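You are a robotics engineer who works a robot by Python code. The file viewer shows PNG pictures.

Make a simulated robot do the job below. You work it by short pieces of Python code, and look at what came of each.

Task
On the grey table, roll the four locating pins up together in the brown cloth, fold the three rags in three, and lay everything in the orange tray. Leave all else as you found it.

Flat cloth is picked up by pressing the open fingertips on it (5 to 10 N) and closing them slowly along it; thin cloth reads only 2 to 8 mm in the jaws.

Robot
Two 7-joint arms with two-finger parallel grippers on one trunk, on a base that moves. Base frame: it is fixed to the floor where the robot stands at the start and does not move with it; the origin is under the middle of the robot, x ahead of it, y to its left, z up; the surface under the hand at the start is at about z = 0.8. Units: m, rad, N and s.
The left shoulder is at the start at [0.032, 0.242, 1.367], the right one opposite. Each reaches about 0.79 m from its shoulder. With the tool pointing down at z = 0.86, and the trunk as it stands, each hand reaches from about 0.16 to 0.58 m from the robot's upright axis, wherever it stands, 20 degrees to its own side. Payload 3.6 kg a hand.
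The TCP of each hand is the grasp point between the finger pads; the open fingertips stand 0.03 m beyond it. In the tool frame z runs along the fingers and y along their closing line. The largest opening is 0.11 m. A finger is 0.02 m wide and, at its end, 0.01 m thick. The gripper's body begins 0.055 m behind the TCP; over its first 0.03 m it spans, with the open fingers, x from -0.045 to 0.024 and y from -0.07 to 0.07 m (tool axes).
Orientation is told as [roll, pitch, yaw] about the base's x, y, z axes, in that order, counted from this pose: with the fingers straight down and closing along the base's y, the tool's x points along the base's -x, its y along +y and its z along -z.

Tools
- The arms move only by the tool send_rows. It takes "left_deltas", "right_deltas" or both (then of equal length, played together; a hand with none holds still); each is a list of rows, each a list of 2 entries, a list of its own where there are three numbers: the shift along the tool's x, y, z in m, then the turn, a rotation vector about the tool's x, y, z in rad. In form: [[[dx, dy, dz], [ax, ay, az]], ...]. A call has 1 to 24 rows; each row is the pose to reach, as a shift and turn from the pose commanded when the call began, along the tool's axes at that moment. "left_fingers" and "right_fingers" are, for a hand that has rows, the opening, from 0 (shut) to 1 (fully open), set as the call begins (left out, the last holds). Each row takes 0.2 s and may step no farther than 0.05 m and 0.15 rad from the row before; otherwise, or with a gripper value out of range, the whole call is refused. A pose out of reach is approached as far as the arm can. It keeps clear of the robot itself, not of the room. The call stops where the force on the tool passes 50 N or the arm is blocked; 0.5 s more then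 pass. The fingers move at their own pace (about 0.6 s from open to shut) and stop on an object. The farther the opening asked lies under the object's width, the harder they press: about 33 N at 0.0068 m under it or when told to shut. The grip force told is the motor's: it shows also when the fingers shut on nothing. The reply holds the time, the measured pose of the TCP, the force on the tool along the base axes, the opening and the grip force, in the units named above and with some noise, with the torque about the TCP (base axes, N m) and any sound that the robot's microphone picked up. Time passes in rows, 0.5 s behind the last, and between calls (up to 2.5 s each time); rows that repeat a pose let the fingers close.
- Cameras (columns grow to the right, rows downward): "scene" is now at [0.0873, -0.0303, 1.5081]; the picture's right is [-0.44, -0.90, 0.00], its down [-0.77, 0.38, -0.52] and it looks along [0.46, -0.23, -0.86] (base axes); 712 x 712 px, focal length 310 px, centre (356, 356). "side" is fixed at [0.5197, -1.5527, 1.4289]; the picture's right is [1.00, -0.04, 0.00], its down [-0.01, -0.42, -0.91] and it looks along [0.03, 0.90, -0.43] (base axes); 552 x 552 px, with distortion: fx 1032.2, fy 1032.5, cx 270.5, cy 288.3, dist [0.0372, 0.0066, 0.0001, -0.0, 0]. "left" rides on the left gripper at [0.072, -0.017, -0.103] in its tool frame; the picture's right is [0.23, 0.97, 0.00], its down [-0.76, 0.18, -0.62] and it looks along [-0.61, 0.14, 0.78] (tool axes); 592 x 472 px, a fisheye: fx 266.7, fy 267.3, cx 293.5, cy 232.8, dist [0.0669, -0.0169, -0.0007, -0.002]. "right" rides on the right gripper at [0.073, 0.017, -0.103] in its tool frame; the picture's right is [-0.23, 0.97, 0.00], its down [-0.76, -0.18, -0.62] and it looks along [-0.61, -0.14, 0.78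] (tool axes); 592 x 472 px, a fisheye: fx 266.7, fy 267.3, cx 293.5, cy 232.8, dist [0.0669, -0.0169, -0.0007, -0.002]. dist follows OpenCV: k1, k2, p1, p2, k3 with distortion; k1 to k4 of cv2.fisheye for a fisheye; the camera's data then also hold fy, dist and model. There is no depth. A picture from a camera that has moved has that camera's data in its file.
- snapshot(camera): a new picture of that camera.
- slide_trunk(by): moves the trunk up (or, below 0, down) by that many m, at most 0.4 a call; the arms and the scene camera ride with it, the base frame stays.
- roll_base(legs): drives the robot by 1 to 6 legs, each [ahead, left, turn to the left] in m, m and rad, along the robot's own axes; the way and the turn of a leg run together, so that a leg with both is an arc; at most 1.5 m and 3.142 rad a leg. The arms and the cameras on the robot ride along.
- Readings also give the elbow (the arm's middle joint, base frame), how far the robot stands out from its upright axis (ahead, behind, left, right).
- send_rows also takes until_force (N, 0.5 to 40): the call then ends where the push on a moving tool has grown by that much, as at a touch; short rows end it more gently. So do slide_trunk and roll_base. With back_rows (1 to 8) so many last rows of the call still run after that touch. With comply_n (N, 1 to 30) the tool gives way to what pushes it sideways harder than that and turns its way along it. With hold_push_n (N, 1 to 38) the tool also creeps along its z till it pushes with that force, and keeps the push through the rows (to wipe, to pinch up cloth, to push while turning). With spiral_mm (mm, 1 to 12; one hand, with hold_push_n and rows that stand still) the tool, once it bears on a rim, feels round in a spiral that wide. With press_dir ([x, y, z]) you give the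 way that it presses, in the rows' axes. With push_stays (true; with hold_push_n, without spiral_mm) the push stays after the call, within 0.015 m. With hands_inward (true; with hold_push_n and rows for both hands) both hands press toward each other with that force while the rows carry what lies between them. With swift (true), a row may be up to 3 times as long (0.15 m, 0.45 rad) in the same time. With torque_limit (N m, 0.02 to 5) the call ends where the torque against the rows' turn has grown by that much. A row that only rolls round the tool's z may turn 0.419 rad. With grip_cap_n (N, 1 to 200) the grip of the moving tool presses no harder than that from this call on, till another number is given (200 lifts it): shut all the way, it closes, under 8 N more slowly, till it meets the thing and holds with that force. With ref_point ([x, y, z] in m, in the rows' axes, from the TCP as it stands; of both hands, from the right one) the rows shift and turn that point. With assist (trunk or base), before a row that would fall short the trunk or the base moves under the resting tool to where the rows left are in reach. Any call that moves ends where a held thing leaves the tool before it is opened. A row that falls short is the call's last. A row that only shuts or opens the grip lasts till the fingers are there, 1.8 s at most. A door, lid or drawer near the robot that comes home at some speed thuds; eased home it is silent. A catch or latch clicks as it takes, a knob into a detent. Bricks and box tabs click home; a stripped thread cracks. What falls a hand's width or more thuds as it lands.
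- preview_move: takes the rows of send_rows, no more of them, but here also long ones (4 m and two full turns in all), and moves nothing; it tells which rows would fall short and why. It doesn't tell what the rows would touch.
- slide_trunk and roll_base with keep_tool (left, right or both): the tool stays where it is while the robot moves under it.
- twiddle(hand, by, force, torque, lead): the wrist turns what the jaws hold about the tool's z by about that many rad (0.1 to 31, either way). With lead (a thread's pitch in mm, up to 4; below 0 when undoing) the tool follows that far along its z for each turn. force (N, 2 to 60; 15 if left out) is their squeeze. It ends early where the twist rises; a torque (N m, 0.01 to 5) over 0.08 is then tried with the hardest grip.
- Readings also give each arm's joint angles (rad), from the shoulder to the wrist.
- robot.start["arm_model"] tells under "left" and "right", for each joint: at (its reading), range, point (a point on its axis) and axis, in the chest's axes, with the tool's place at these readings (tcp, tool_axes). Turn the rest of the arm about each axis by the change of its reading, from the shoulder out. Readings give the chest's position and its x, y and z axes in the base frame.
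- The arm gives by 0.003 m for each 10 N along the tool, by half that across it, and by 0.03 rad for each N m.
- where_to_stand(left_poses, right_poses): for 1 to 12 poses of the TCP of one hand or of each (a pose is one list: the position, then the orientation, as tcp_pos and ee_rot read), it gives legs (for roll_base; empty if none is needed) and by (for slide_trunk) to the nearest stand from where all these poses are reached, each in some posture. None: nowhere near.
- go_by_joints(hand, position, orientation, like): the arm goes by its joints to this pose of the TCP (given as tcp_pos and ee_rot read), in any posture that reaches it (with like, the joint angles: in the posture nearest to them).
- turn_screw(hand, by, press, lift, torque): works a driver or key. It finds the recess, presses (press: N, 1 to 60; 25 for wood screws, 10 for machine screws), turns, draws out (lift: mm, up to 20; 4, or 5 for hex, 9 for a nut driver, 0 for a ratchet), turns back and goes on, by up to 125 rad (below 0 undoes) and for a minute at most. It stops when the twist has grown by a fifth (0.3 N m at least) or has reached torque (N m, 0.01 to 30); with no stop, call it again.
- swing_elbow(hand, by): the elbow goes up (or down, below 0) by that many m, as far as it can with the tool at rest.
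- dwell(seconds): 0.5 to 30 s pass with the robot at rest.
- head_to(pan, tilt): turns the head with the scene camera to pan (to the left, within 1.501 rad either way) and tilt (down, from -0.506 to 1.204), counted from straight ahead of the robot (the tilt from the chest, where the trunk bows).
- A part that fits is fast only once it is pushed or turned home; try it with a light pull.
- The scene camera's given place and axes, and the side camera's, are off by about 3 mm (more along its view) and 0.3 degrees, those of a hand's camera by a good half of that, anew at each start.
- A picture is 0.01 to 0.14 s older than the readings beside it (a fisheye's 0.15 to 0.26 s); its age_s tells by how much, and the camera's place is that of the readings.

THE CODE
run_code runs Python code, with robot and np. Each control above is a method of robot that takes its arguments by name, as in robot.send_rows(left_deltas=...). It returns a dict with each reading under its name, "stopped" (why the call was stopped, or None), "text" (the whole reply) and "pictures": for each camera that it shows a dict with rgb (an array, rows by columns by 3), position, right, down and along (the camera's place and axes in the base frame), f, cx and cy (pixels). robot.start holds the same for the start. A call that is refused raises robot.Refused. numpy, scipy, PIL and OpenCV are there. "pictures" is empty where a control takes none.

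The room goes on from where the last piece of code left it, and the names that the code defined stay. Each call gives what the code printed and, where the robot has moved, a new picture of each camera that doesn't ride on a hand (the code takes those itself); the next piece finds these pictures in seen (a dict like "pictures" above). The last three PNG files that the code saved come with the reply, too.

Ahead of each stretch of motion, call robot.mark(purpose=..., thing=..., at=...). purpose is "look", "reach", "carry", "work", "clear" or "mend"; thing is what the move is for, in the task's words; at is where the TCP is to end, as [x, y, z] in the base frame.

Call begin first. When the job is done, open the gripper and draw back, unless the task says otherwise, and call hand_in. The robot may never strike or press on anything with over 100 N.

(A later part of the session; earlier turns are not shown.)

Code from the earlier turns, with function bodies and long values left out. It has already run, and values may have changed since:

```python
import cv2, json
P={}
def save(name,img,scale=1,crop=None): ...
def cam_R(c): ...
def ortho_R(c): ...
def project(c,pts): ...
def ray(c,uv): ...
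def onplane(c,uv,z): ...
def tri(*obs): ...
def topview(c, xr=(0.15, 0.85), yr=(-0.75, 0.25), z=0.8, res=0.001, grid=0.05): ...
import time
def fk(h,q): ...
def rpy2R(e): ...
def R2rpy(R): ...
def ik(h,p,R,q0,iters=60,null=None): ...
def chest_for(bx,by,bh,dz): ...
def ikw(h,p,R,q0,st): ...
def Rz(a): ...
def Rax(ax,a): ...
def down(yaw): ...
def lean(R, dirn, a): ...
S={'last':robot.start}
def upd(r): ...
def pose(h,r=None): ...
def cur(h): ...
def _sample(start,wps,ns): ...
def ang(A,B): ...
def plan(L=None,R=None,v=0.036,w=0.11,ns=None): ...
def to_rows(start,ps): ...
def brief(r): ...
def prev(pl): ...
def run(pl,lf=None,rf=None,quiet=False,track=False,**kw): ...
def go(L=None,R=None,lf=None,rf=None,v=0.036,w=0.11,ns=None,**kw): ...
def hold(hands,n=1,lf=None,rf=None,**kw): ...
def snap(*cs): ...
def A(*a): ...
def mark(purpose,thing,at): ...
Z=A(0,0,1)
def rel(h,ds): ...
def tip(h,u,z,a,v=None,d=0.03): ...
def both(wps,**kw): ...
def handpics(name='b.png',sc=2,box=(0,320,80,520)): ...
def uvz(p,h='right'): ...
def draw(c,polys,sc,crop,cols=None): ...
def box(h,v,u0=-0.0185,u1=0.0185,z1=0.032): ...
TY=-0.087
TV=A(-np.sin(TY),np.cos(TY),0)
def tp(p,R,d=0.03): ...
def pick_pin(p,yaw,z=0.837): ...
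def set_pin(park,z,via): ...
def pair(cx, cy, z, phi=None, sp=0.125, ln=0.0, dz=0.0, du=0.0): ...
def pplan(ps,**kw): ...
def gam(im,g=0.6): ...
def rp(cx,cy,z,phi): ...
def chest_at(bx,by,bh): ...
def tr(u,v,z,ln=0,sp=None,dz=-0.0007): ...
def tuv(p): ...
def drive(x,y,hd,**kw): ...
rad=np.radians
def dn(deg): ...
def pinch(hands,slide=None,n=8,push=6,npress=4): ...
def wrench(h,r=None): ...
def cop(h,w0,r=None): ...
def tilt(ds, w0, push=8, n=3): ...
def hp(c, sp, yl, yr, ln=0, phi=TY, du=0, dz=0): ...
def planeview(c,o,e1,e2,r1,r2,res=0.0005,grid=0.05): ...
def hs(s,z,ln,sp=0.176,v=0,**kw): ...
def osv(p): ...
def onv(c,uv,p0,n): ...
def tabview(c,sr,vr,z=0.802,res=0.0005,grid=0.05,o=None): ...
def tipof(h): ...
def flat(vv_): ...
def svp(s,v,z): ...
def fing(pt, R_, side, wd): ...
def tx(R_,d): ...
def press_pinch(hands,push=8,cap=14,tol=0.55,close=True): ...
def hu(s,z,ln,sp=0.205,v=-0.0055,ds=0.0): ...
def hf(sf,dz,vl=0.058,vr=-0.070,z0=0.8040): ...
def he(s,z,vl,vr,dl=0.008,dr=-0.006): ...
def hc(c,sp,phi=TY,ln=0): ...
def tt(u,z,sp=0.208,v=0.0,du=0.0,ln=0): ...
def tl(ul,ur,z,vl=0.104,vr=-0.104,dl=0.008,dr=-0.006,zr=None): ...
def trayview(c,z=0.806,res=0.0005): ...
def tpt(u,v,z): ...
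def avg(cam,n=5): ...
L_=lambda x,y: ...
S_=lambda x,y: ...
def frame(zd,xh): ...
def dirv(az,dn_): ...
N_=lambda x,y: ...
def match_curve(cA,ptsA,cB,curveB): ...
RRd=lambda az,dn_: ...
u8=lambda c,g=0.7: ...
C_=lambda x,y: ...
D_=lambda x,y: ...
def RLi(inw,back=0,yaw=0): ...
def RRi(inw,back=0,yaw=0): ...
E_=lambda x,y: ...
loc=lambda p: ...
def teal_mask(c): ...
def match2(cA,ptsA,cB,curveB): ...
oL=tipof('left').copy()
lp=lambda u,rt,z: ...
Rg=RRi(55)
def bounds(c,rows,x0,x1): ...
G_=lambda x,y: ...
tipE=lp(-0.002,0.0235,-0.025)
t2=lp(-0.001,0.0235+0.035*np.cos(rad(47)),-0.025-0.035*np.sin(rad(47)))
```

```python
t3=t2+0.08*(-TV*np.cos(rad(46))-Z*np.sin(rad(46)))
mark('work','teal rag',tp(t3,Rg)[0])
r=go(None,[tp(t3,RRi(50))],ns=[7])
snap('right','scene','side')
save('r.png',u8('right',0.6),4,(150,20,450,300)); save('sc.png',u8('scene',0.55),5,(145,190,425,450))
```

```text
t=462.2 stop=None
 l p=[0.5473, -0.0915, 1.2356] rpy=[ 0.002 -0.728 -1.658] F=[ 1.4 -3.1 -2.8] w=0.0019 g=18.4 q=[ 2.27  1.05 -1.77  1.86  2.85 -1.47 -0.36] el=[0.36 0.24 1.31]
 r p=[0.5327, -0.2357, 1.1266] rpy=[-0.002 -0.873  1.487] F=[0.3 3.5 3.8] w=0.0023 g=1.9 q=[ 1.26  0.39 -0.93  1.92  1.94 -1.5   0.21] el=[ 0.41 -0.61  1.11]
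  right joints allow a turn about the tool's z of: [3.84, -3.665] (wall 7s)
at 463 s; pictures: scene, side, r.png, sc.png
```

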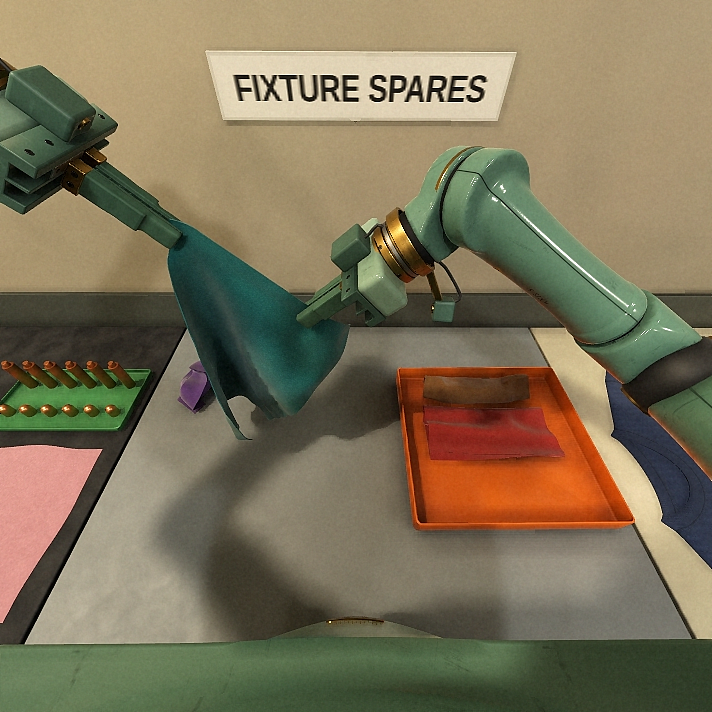

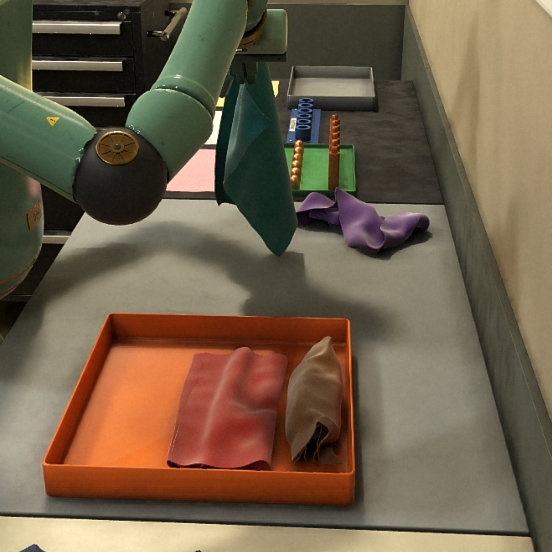

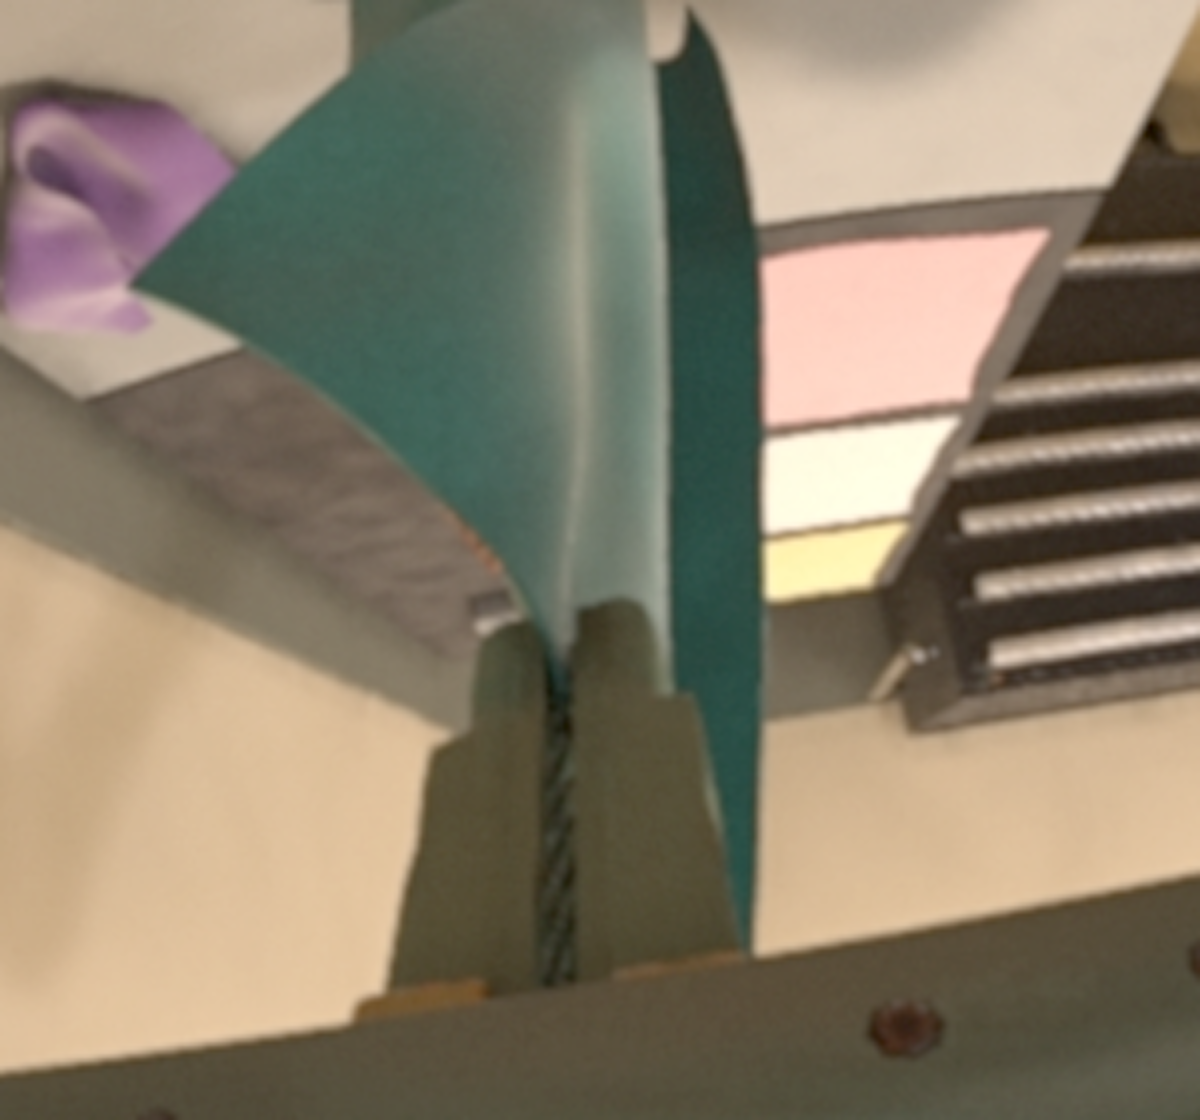

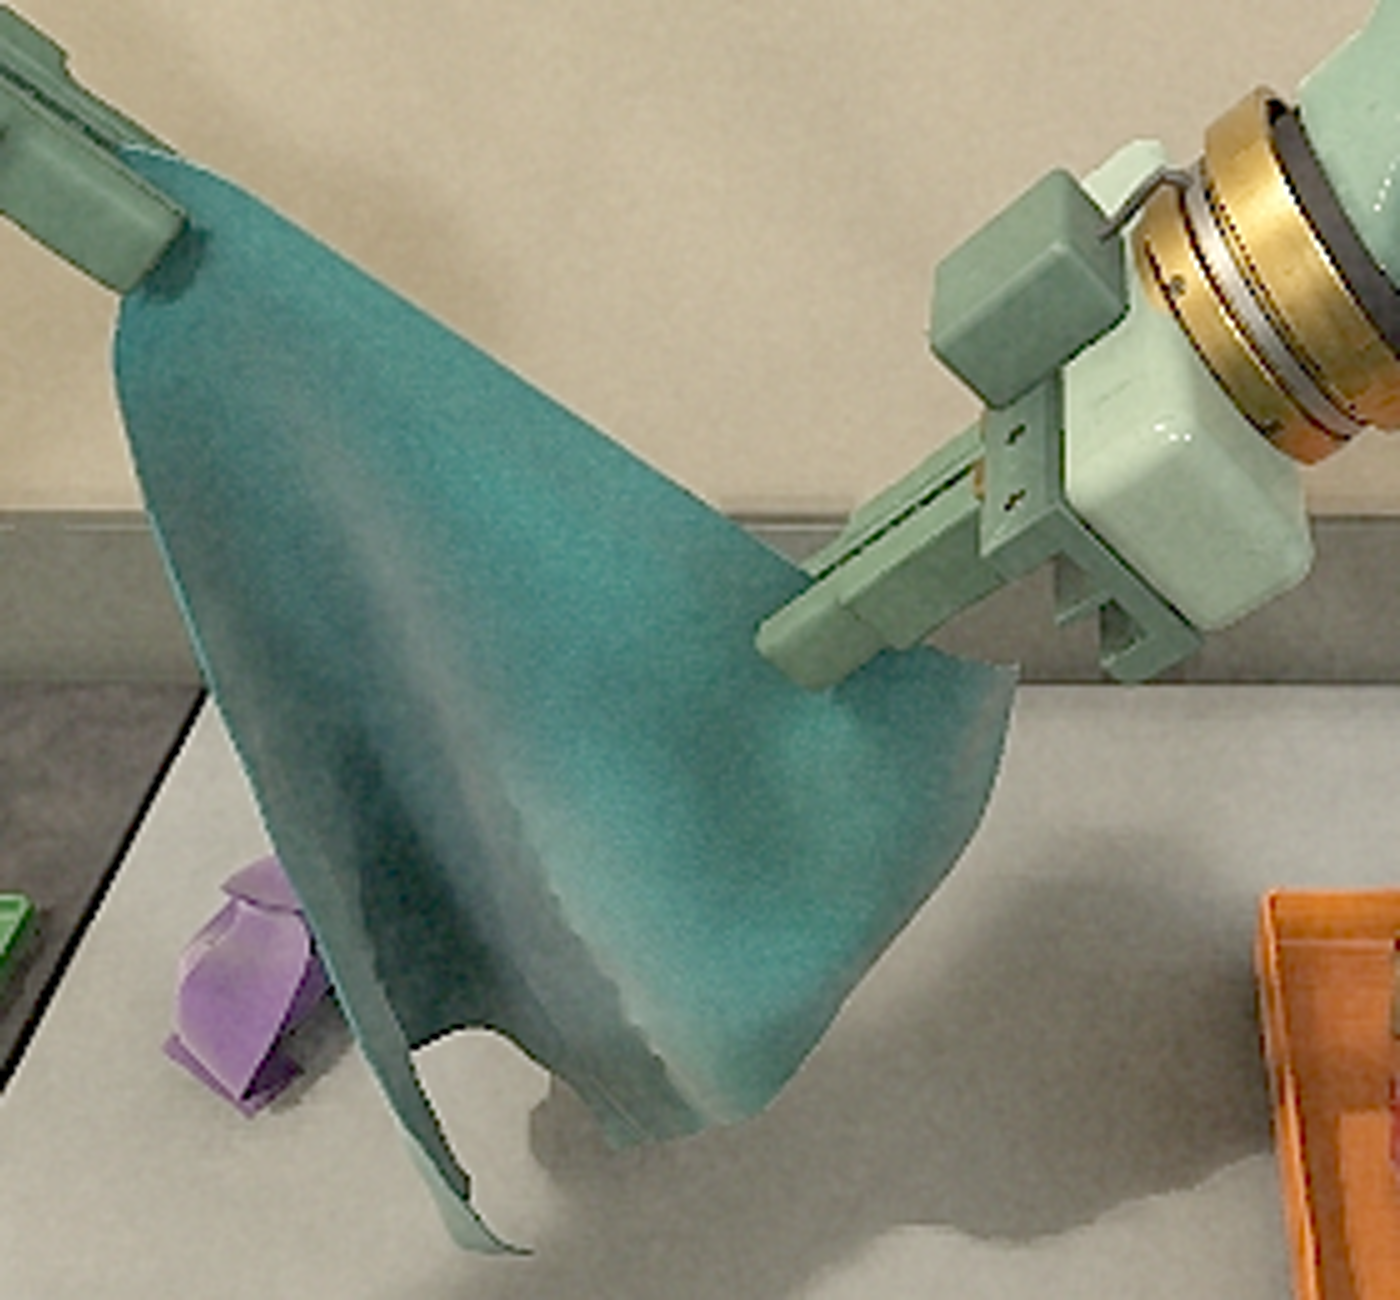

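```python
H_=lambda x,y:(145+x/5-0.4,190+y/5-0.4)
k2,e=tri((P['right'],G_(130,287)),(P['scene'],H_(1016,665))); 
p,R_=pose('right'); tipR=p+0.03*R_[:,2]
print(loc(k2),e,'in tool frame from tip',np.round(R_.T@(k2-tipR),4))
pts=[]
for a in [H_(920,647),H_(960,656),H_(990,662)]:
    cb=np.array([G_(550,660),G_(510,570),G_(450,500),G_(370,425),G_(250,345),G_(130,287)]); t=np.linspace(0,5,200); cb=np.stack([np.interp(t,np.arange(6),cb[:,i]) for i in (0,1)],1)
    b=min((tri((P['scene'],a),(P['right'],x)) for x in cb),key=lambda o:o[1][0]); print(np.round(R_.T@(b[0]-tipR),4),b[1])
# where the edge leaves the pads
oo,dd=ray(P['right'],G_(555,668)); t=(0.01-R_[:,0]@(oo-tipR))/(R_[:,0]@dd); print('exit',np.round(R_.T@(oo+t*dd-tipR),4))
print('dist from left tip',np.linalg.norm(tipR-oL))
```

```text
[ 0.036  0.16  -0.146] [0.0041, 0.0041] in tool frame from tip [ 0.066 -0.037 -0.018]
[ 0.017 -0.    -0.029] [0.001, 0.001]
[ 0.024  0.001 -0.036] [0.0, 0.0]
[ 0.03   0.002 -0.04 ] [0.0, 0.0]
exit [ 0.01  -0.001 -0.016]
dist from left tip 0.14922443891864948
at 463 s; pictures: none, as the robot has not moved
```

```python
t4=t3+0.05*(-TV*np.cos(rad(45))-Z*np.sin(rad(45)))
mark('work','teal rag',tp(t4,Rg)[0])
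r=go(None,[tp(t4,RRi(52))],ns=[5])
snap('right','scene','side')
save('r.png',u8('right',0.6),5,(190,60,410,260)); save('sc.png',u8('scene',0.55),9,(290,290,410,400))
```

```text
t=464.1 stop=None
 l p=[0.5473, -0.0917, 1.2355] rpy=[ 0.002 -0.728 -1.658] F=[ 1.3 -2.9 -2.5] w=0.0019 g=18.5 q=[ 2.27  1.05 -1.77  1.86  2.85 -1.47 -0.36] el=[0.36 0.24 1.31]
 r p=[0.5296, -0.2718, 1.0907] rpy=[ 0.002 -0.904  1.486] F=[0.1 3.4 3.7] w=0.0023 g=2.9 q=[ 1.12  0.5  -0.89  1.97  1.94 -1.46  0.07] el=[ 0.38 -0.64  1.08]
  right joints allow a turn about the tool's z of: [4.014, -3.316] (wall 5s)
at 464 s; pictures: scene, side, r.png, sc.png
```

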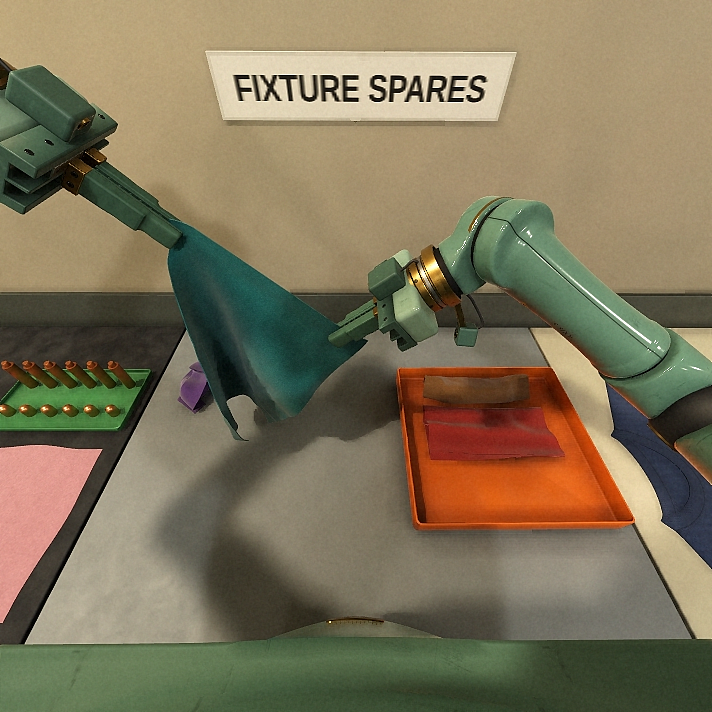

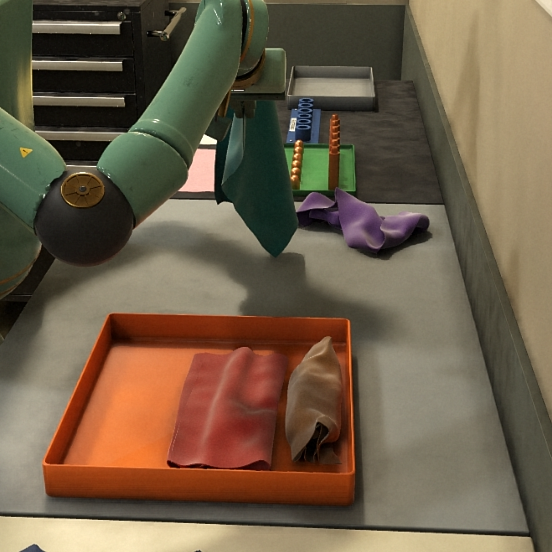

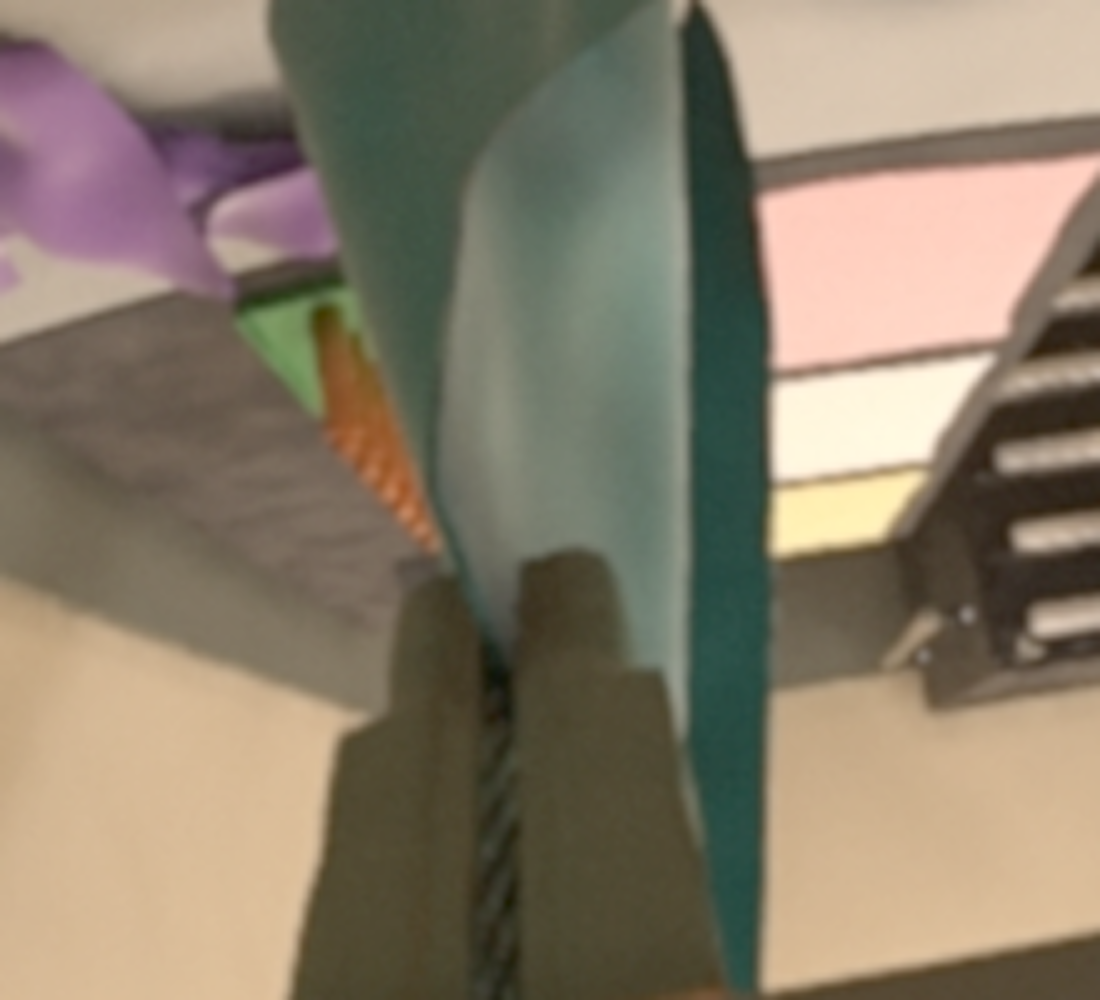

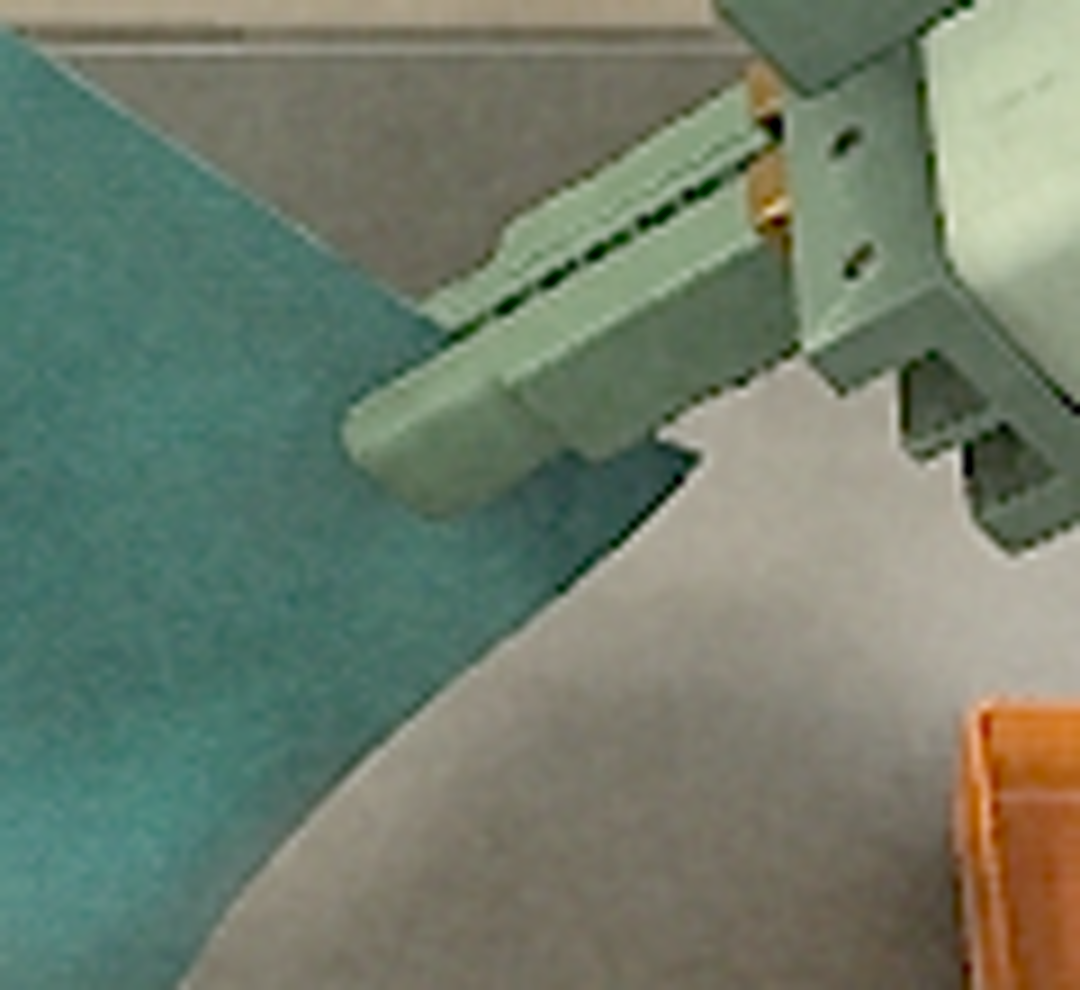

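```python
p,R_=pose('right'); tipR=p+0.03*R_[:,2]
def intool(c,uv,h,y=0.0):
    p,R_=pose(h); tipp=p+0.03*R_[:,2]; oo,dd=ray(c,uv); t=(y-R_[:,1]@(oo-tipp))/(R_[:,1]@dd); return np.round(R_.T@(oo+t*dd-tipp),4)
J_=lambda x,y:(290+x/9-0.44,290+y/9-0.44)
a=intool(P['scene'],J_(703,457),'right',-0.003); b=intool(P['scene'],J_(445,340),'right'); print('corner',a,'entry',b,'long edge',intool(P['scene'],J_(500,645),'right'))
left_over=a[0]-b[0]-0.02; print(left_over)
d=float(np.clip(left_over-0.007,0.008,0.02))
t5=t4+d*(-TV*np.cos(rad(45))-Z*np.sin(rad(45)))
mark('work','teal rag',tp(t5,Rg)[0])
r=go(None,[tp(t5,RRi(52))],ns=[2],quiet=True)
r=hold(['right'],1,rf=0,grip_cap_n=18)
snap('right','scene')
save('sc.png',u8('scene',0.55),9,(290,290,410,400))
```

```text
corner [ 0.028 -0.003 -0.037] entry [-0.016  0.    -0.025] long edge [ 0.04  -0.     0.011]
0.0241
t=465.7 stop=None
 l p=[0.5473, -0.0917, 1.2356] rpy=[ 0.002 -0.73  -1.658] F=[ 1.3 -3.  -2.6] w=0.0019 g=18.5 q=[ 2.27  1.05 -1.77  1.86  2.85 -1.47 -0.36] el=[0.36 0.24 1.31]
 r p=[0.529, -0.2842, 1.0784] rpy=[ 0.    -0.907  1.487] F=[0.3 3.6 3.8] w=0.0020 g=15.7 q=[ 1.08  0.54 -0.87  1.98  1.95 -1.45  0.02] el=[ 0.37 -0.65  1.07]
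  right joints allow a turn about the tool's z of: [3.142, -3.491] (wall 2s)
at 466 s; pictures: scene, side, sc.png
```

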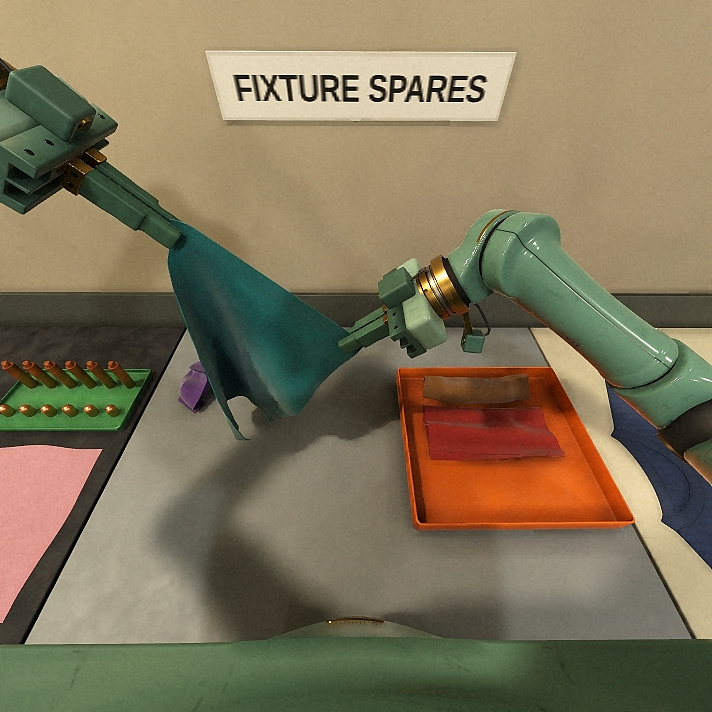

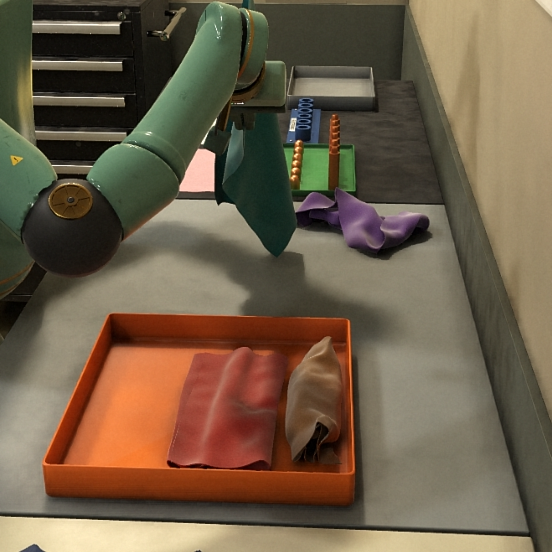

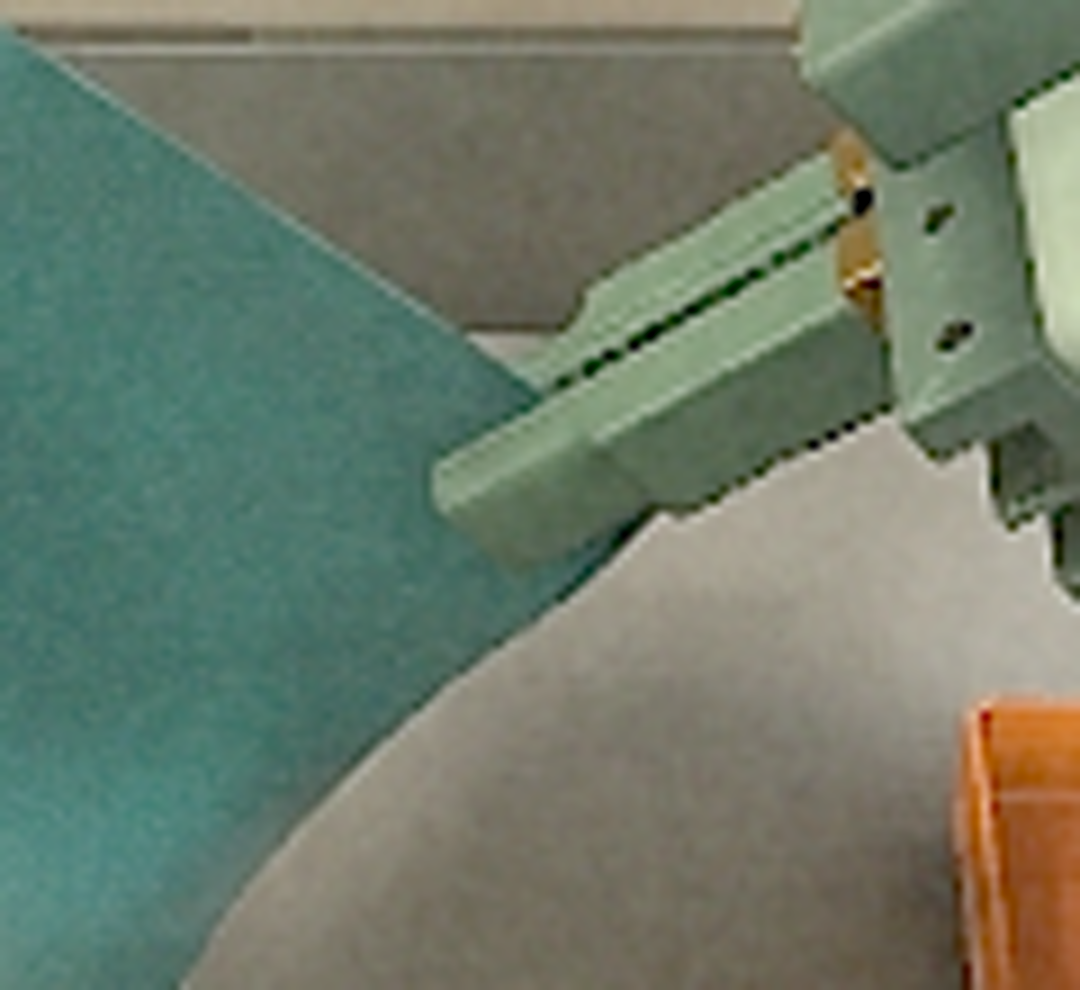

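```python
tl0=pose('left')[0]+0.03*pose('left')[1][:,2]; tr0=pose('right')[0]+0.03*pose('right')[1][:,2]
d0=tl0-tr0; print(np.linalg.norm(d0),np.degrees(np.arctan2(d0[2],d0@TV)))
def pair(c,sp,il=38,ir=14,back=0,phi=TY,slope=0.0,du=0.0):
    u=A(np.cos(phi),np.sin(phi),0); v=A(-np.sin(phi),np.cos(phi),0); c=np.array(c,float)
    e=v*np.cos(slope)+Z*np.sin(slope); out=[]
    for sg,y,i in ((1,-90,il),(-1,90,ir)):
        R_=lean(lean(down(phi+rad(y)),sg*v,rad(i)),-u,rad(back))
        out.append(tp(c+sg*(sp/2*e+du/2*u),R_))
    return out
BT=(0.02,-0.35,-0.237)
b=np.array(S['last']['robot x, y, heading']); dphi=b[2]-BT[2]
cT=tpt(-0.125,0,0); cN=A(b[0],b[1],0)+Rz(dphi)@(cT-A(BT[0],BT[1],0)); cN[2]=1.195
c0_=(tl0+tr0)/2; ps=[]
for f,sp in ((0.25,0.211),(0.5,0.209),(0.75,0.208),(1,0.208)):
    g=min(1,f*1.15); c=c0_+(cN-c0_)*f; c[2]=c0_[2]+(cN[2]-c0_[2])*min(1,f*1.4)
    ps.append(pair(c,sp,42-4*f,52-38*g,0,TY+dphi*f,rad(45)*(1-g)))
pl=pplan(ps,v=0.024); rr=prev(pl)
dist=[np.linalg.norm((a[0]+0.03*a[1][:,2])-(b_[0]+0.03*b_[1][:,2])) for a,b_ in zip(pl['left'],pl['right'])]; print(np.round(dist,3))
if 'every row' in rr['text']:
    mark('carry','teal rag',ps[-1][1][0]); r=run(pl,track=True)
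```

```text
0.21431326039130372 45.68093350261775
preview n=13: every row is in reach
[0.215 0.213 0.212 0.211 0.21  0.209 0.209 0.208 0.208 0.208 0.208 0.208 0.208]
t=468.8 stop=None
 l p=[0.4632, -0.2411, 1.2179] rpy=[ 0.002 -0.663 -1.508] F=[ 1.6 -0.1  1. ] w=0.0019 g=18.5 q=[ 2.4   0.72 -1.8   2.17  2.44 -0.97  0.2 ] el=[0.4  0.16 1.38]
 r p=[0.4776, -0.4743, 1.2248] rpy=[-0.004 -0.237  1.634] F=[-0.1  0.4  0.1] w=0.0020 g=16.2 q=[ 2.05  0.91 -1.36  1.93  2.86 -2.16  0.18] el=[ 0.32 -0.73  1.3 ]
  left joints allow a turn about the tool's z of: [4.538, -3.316] | right joints allow a turn about the tool's z of: [3.142, -3.142] (wall 12s)
at 469 s; pictures: scene, side
```

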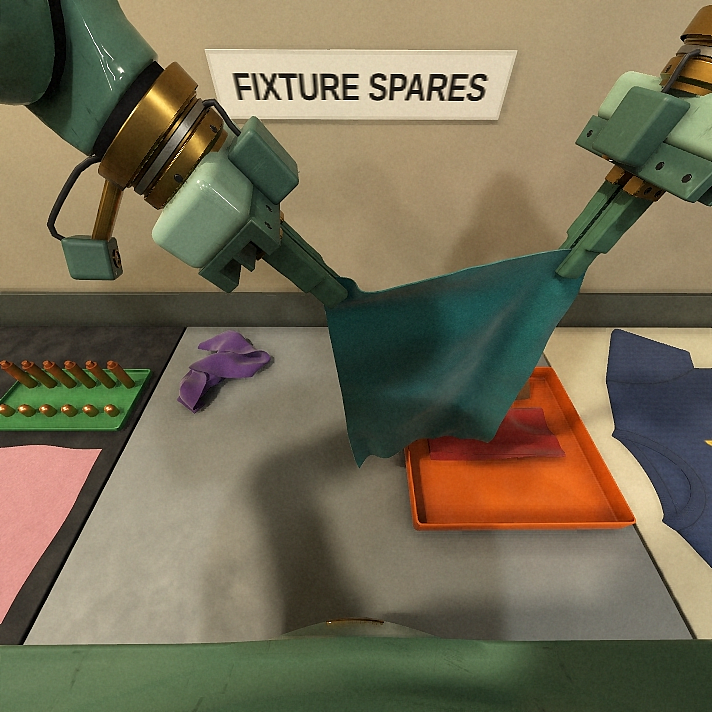

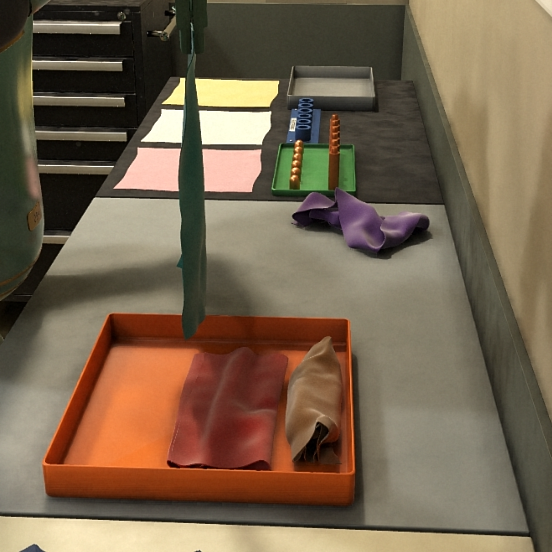

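```python
snap('scene','side')
save('sc.png',u8('scene',0.6),4,(300,230,610,490)); save('sd.png',u8('side',0.6),6,(150,220,240,350))
m=teal_mask(P['scene'])
print(tipof('left'),tipof('right'))
```

```text
[ 0.464 -0.259  1.195] [ 0.477 -0.466  1.195]
at 471 s; pictures: sc.png, sd.png
```

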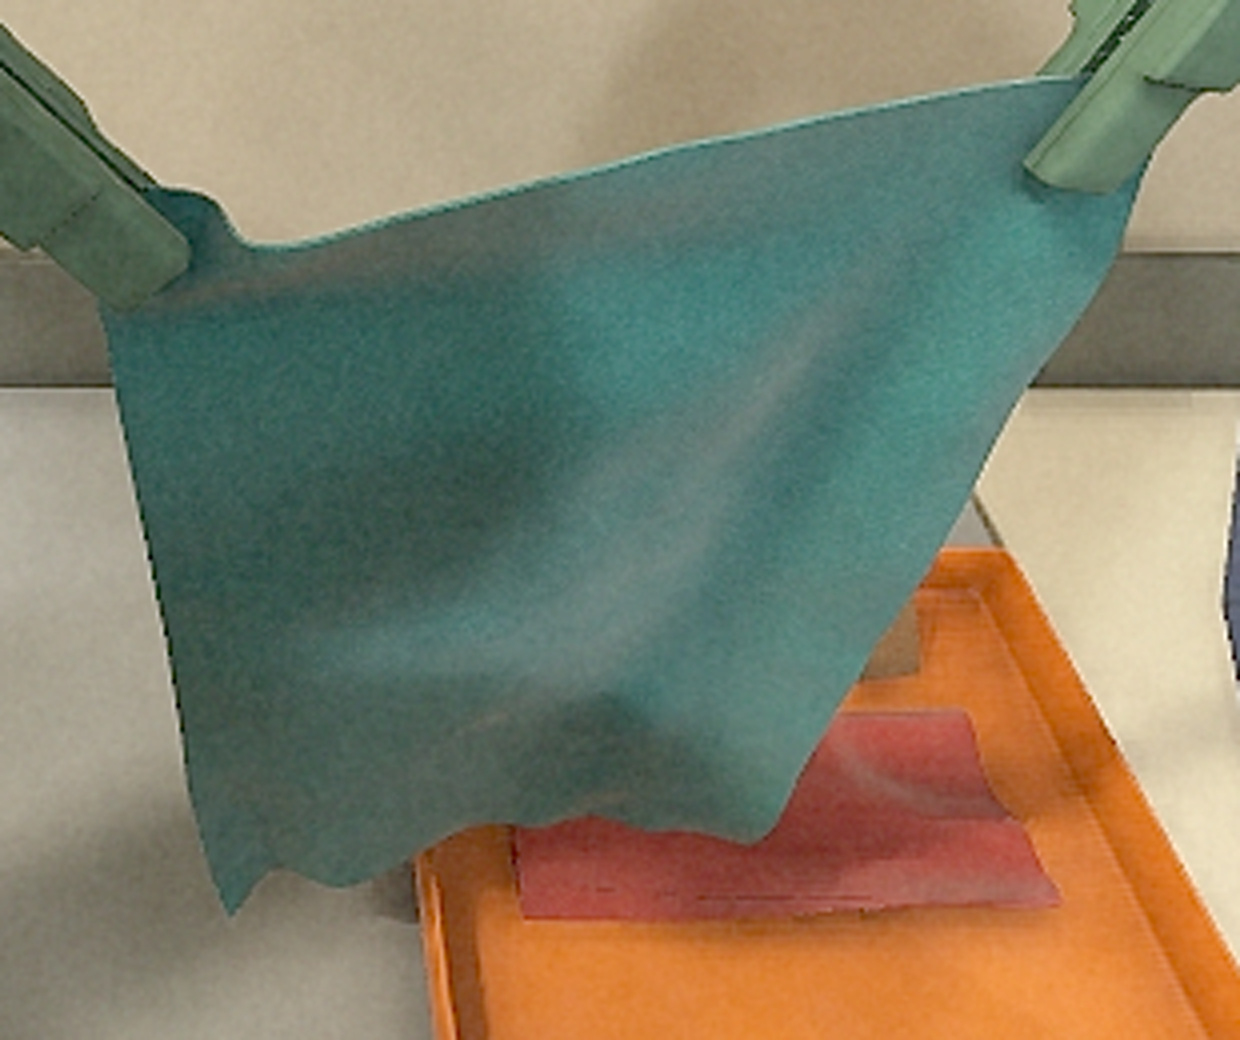

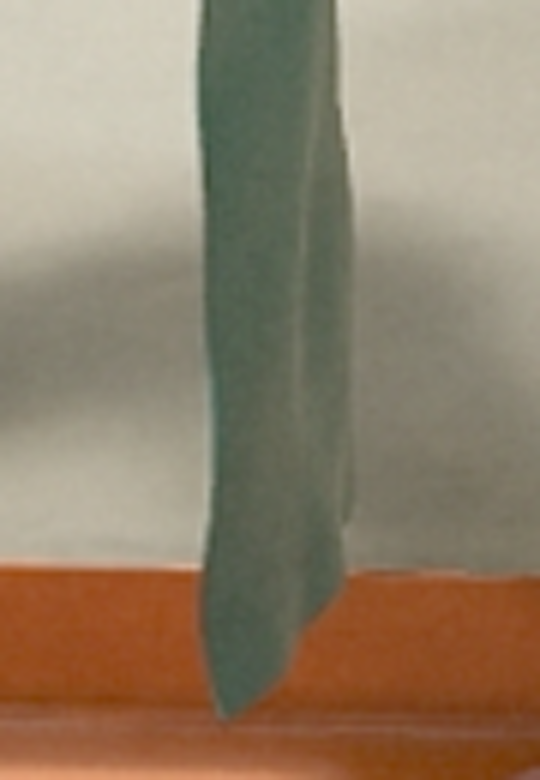

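```python
k3,e=tri((P['scene'],(488.4,440.4)),(P['side'],(187.1,339.3))); print('K3',k3,e)
oo,dd=ray(P['scene'],(357.6,458.4))
for x in (0.45,0.46,0.47): print('K4 at x',x,oo+dd*(x-oo[0])/dd[0])
oo,dd=ray(P['side'],(187.1,339.3)); print('K3 side only',oo+dd*(-0.482-oo[1])/dd[1])
```

```text
K3 [ 0.463 -0.502  0.873] [0.0024, 0.0024]
K4 at x 0.45 [ 0.45  -0.274  0.884]
K4 at x 0.46 [ 0.46  -0.276  0.861]
K4 at x 0.47 [ 0.47  -0.277  0.837]
K3 side only [ 0.46  -0.482  0.861]
at 471 s; pictures: none, as the robot has not moved
```

```python
mark('carry','teal rag',tpt(-0.125,-0.11,1.225))
r=drive(*BT)
print(tuv(tipof('left')),tuv(tipof('right')))
```

```text
t=473.4 stop=None
 l p=[0.3776, -0.4013, 1.2182] rpy=[ 0.002 -0.663 -1.654] F=[ 1.4 -0.6  0.9] w=0.0019 g=18.9 q=[ 2.4   0.72 -1.8   2.17  2.44 -0.97  0.2 ] el=[0.37 0.   1.38]
 r p=[0.3574, -0.6347, 1.2251] rpy=[-0.003 -0.238  1.487] F=[ 0.   0.8 -0.1] w=0.0020 g=16.0 q=[ 2.05  0.91 -1.36  1.93  2.86 -2.17  0.18] el=[ 0.16 -0.87  1.3 ]
base [0.0179, -0.3495, -0.24]
[-0.124  0.105] [-0.124 -0.104]
at 473 s; pictures: scene, side
```

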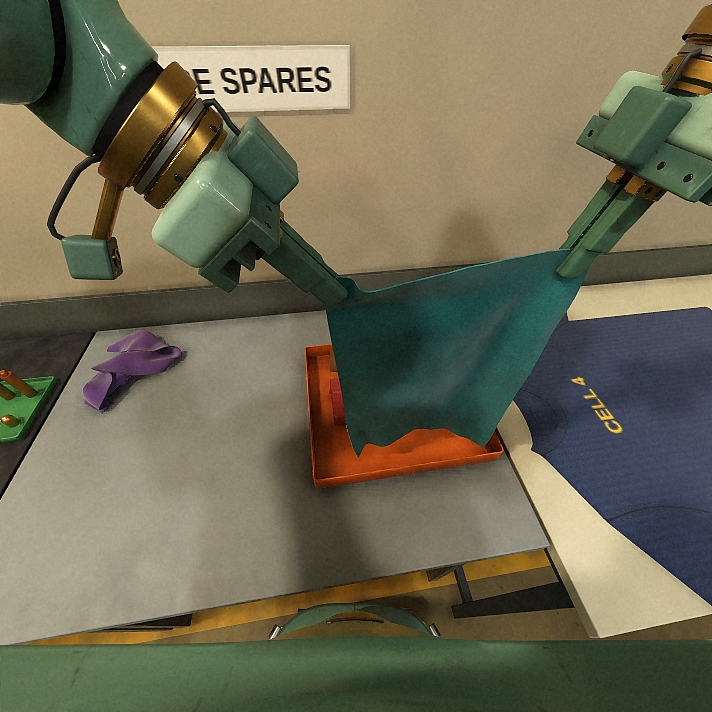

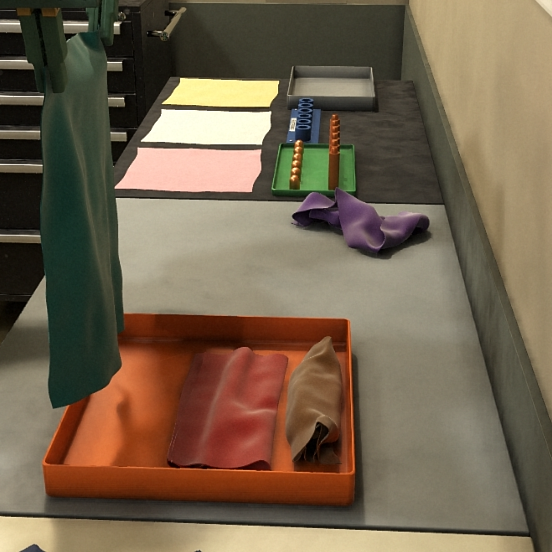

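```python
def sim2d(path,Lb=0.02,mu_f=0.3,mu_c=0.6,L=0.33,ground=None,wall=-0.148,T_seg=None,yld=None,verbose=False):
    # path: list of (u,z,lean_deg,duration); node 0 = free edge, last two nodes clamped
    ds=0.005; N=int(round(L/ds))+2; g=9.81; m=ds; B=g*Lb**3; ks=4000/ds*0.02; dt=0.02; th=0.002
    if ground is None: ground=lambda u: 0.803+0*u
    u0,z0=path[0][:2]; X=np.stack([np.full(N,u0),z0+ds-ds*np.arange(N)[::-1]],1); X[:8,0]-=np.linspace(0.002,0,8); V=np.zeros_like(X); out=[]; rest=np.zeros(N-2)
    fn=np.zeros(N); gh=np.zeros(N); mu=np.full(N,mu_f); kc=400.
    def EGH(Y,Xh,X0,hess=True):
        G=m/dt**2*(Y-Xh); G[:,1]+=m*g; E=0.5*m/dt**2*((Y-Xh)**2).sum()+m*g*Y[:,1].sum(); H=np.eye(2*N)*m/dt**2 if hess else None
        e=Y[1:]-Y[:-1]; l=np.linalg.norm(e,axis=1); t=e/l[:,None]; n=np.stack([-t[:,1],t[:,0]],1); K=2e4
        E+=0.5*K*((l-ds)**2).sum(); f=K*(l-ds); G[1:]+=f[:,None]*t; G[:-1]-=f[:,None]*t
        a=np.arctan2(t[:-1,0]*t[1:,1]-t[:-1,1]*t[1:,0],(t[:-1]*t[1:]).sum(1)); da=a-rest; E+=0.5*B/ds*(da**2).sum()
        J=np.concatenate([n[:-1]/l[:-1,None],-n[:-1]/l[:-1,None]-n[1:]/l[1:,None],n[1:]/l[1:,None]],1); Mo=B/ds*da
        G[:-2]+=Mo[:,None]*J[:,:2]; G[1:-1]+=Mo[:,None]*J[:,2:4]; G[2:]+=Mo[:,None]*J[:,4:]
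        pen=np.maximum(gh-Y[:,1],0); E+=0.5*kc*(pen**2).sum(); G[:,1]-=kc*pen
        pw=np.maximum(wall-Y[:,0],0)*(X0[:,1]<0.838); E+=0.5*kc*(pw**2).sum(); G[:,0]-=kc*pw
        sl=Y[:,0]-X0[:,0]; s=np.sqrt(sl**2+1e-5**2); E+=(mu*fn*s).sum(); G[:,0]+=mu*fn*sl/s
        if hess:
            for i in range(N-1):
                k=K*np.outer(t[i],t[i])+max(f[i],0)/l[i]*np.outer(n[i],n[i]); H[2*i:2*i+4,2*i:2*i+4]+=np.block([[k,-k],[-k,k]])
            for i in range(N-2): H[2*i:2*i+6,2*i:2*i+6]+=B/ds*np.outer(J[i],J[i])
            d=np.stack([mu*fn/s+kc*(pw>0),kc*(pen>0)],1).ravel(); H[np.arange(2*N),np.arange(2*N)]+=d
        return E,G,H,a
    for (pa,pb) in zip(path[:-1],path[1:]):
        ns=int(pb[3]/dt)
        for k in range(1,ns+1):
            q=np.array(pa[:3])+(np.array(pb[:3])-np.array(pa[:3]))*k/ns; X0=X.copy(); Xh=X+dt*V*0.9
            gh=ground(X[:,0])+0.0; mu=np.where(gh>0.804,mu_c,mu_f); below=np.full(N,-1)
            for i in range(6,N):
                j=np.where((X[:i-5,0]-X[i,0])*(X[1:i-4,0]-X[i,0])<=0)[0]; j=j[X[j,1]<X[i,1]+0.002]
                if len(j):
                    jj=j[np.argmax(X[j,1])]; h=min(X[jj,1],X[jj+1,1])+th
                    if h>gh[i]: gh[i]=h; mu[i]=mu_c; below[i]=jj
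            Y=X.copy(); Y[-2]=q[:2]; Y[-1]=q[:2]+ds*np.array([-np.sin(rad(q[2])),np.cos(rad(q[2]))])
            for it in range(12):
                E,G,H,a=EGH(Y,Xh,X0); F=2*(N-2); dx=np.linalg.solve(H[:F,:F],-G.ravel()[:F]).reshape(-1,2); al=1
                for _ in range(8):
                    Y2=Y.copy(); Y2[:-2]+=al*dx
                    if EGH(Y2,Xh,X0,False)[0]<=E: break
                    al/=2
                Y=Y2
                if np.abs(dx).max()<2e-5: break
            V=(Y-X)/dt; X=Y; fn=kc*np.maximum(gh-X[:,1],0)
            for i in range(N-1,0,-1):
                if below[i]>=0: fn[below[i]]+=fn[i]
            if yld is not None:
                da=a-rest; rest+=np.sign(da)*np.maximum(np.abs(da)-ds/yld,0)
        out.append(X.copy())
    return out
def draw2d(outs,name,ur=(-0.2,0.12),zr=(0.79,1.0),sc=2200):
    ims=[]
    for o_ in outs:
        im=np.full((int((zr[1]-zr[0])*sc),int((ur[1]-ur[0])*sc),3),255,np.uint8)
        for g_ in np.arange(np.ceil(ur[0]/0.05)*0.05,ur[1],0.05): cv2.line(im,(int((g_-ur[0])*sc),0),(int((g_-ur[0])*sc),im.shape[0]),(220,220,220),1); cv2.putText(im,'%.2f'%g_,(int((g_-ur[0])*sc),12),0,0.4,(0,0,0))
        for k,X in enumerate(o_):
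            c=tuple(int(x) for x in cv2.applyColorMap(np.uint8([[int(255*k/max(1,len(o_)-1))]]),cv2.COLORMAP_JET)[0,0][::-1])
            cv2.polylines(im,[np.int32(np.stack([(X[:,0]-ur[0])*sc,(zr[1]-X[:,1])*sc],1))],False,c,1,cv2.LINE_AA)
        ims.append(im)
    save(name,np.vstack([np.hstack(ims[i:i+2]) for i in range(0,len(ims),2)]))
t0=time.time()
red=[(0.062,1.125,0,0),(0.045,1.106,10,0.5),(0,1.073,20,0.4),(-0.10,0.995,18,0.8),(-0.195,0.908,10,0.8),(-0.206,0.878,4,0.4),(-0.188,0.866,-4,0.3),(-0.158,0.85,-10,0.3),(-0.136,0.828,-9,0.3),(-0.127,0.809,-5,0.4)]
outs=[sim2d(red,Lb=lb,mu_f=0.7,L=0.31,ground=lambda u:0.8+0*u,wall=-1) for lb in (0.012,0.022)]
draw2d(outs,'s.png',ur=(-0.25,0.1)); print(time.time()-t0,[ (o_[-1][0,0],o_[-1][:,0].min()) for o_ in outs])
```

```text
2.820284605026245 [(np.float64(0.0607629567526819), np.float64(-0.18107452485437012)), (np.float64(0.06084876563349545), np.float64(-0.1802517664423816))]
at 473 s; pictures: s.png
```

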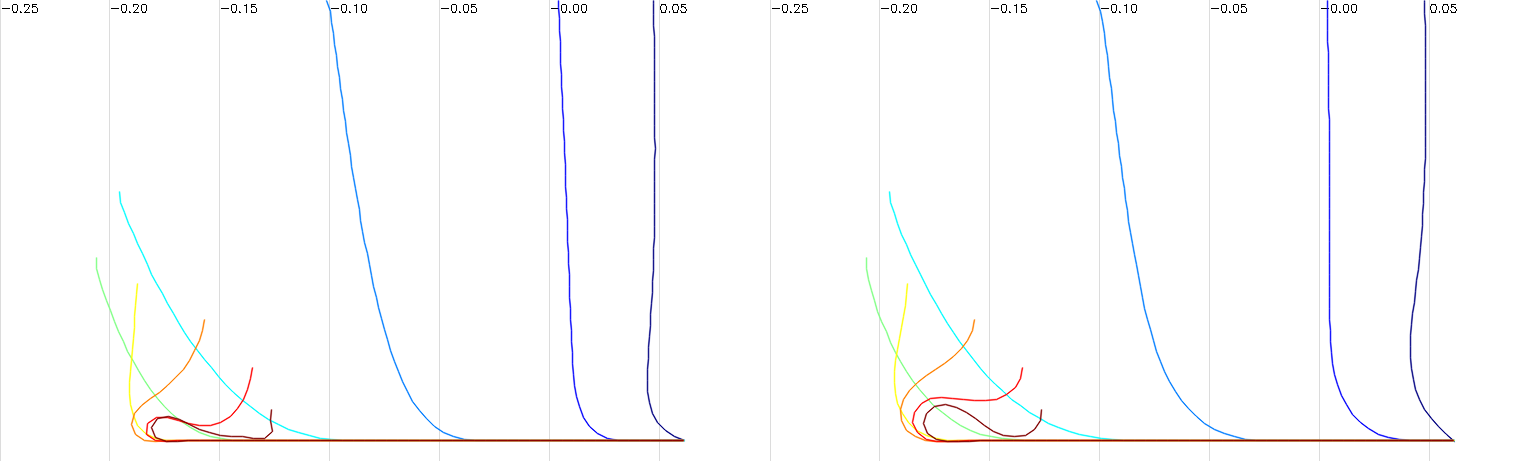

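```python
gr1=lambda u: 0.803+0.008*np.clip((u+0.045)/0.008,0,1)
def zinfo(X):
    u=X[:-1,0]; i1=np.argmax(u[:34]); i2=i1+np.argmin(u[i1:]); 
    return dict(edge=round(u[0],3),f1=round(u[i1],3),s1=round(i1*0.005,3),f2=round(u[i2],3),s2=round(i2*0.005,3),h1=round(X[i1-6:i1+10,1].max()-0.803,3),h2=round(X[i2-6:i2+10,1].max()-0.803,3))
zp=[(-0.130,1.140,0,0),(-0.112,1.112,0,0.5),(-0.060,1.072,0,0.6),(-0.022,1.040,0,0.5),(-0.018,1.018,0,0.3),(-0.045,1.002,0,0.4),(-0.10,0.962,0,0.6),(-0.15,0.925,0,0.6),(-0.156,0.905,0,0.3),(-0.135,0.893,-8,0.4),(-0.10,0.872,-15,0.4),(-0.072,0.845,-20,0.4),(-0.060,0.818,-20,0.5)]
outs=[sim2d(zp,Lb=lb,mu_f=mf,ground=gr1) for lb in (0.012,0.022) for mf in (0.15,0.5)]
draw2d(outs,'s.png'); [print(zinfo(o_[-1])) for o_ in outs]
```

```text
{'edge': np.float64(-0.142), 'f1': np.float64(-0.034), 's1': np.float64(0.115), 'f2': np.float64(-0.14), 's2': np.float64(0.23), 'h1': np.float64(0.017), 'h2': np.float64(0.012)}
{'edge': np.float64(-0.135), 'f1': np.float64(-0.028), 's1': np.float64(0.11), 'f2': np.float64(-0.139), 's2': np.float64(0.235), 'h1': np.float64(0.019), 'h2': np.float64(0.012)}
{'edge': np.float64(-0.145), 'f1': np.float64(-0.039), 's1': np.float64(0.11), 'f2': np.float64(-0.147), 's2': np.float64(0.235), 'h1': np.float64(0.02), 'h2': np.float64(0.021)}
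{'edge': np.float64(-0.132), 'f1': np.float64(-0.035), 's1': np.float64(0.105), 'f2': np.float64(-0.147), 's2': np.float64(0.23), 'h1': np.float64(0.024), 'h2': np.float64(0.019)}
at 473 s; pictures: s.png
```

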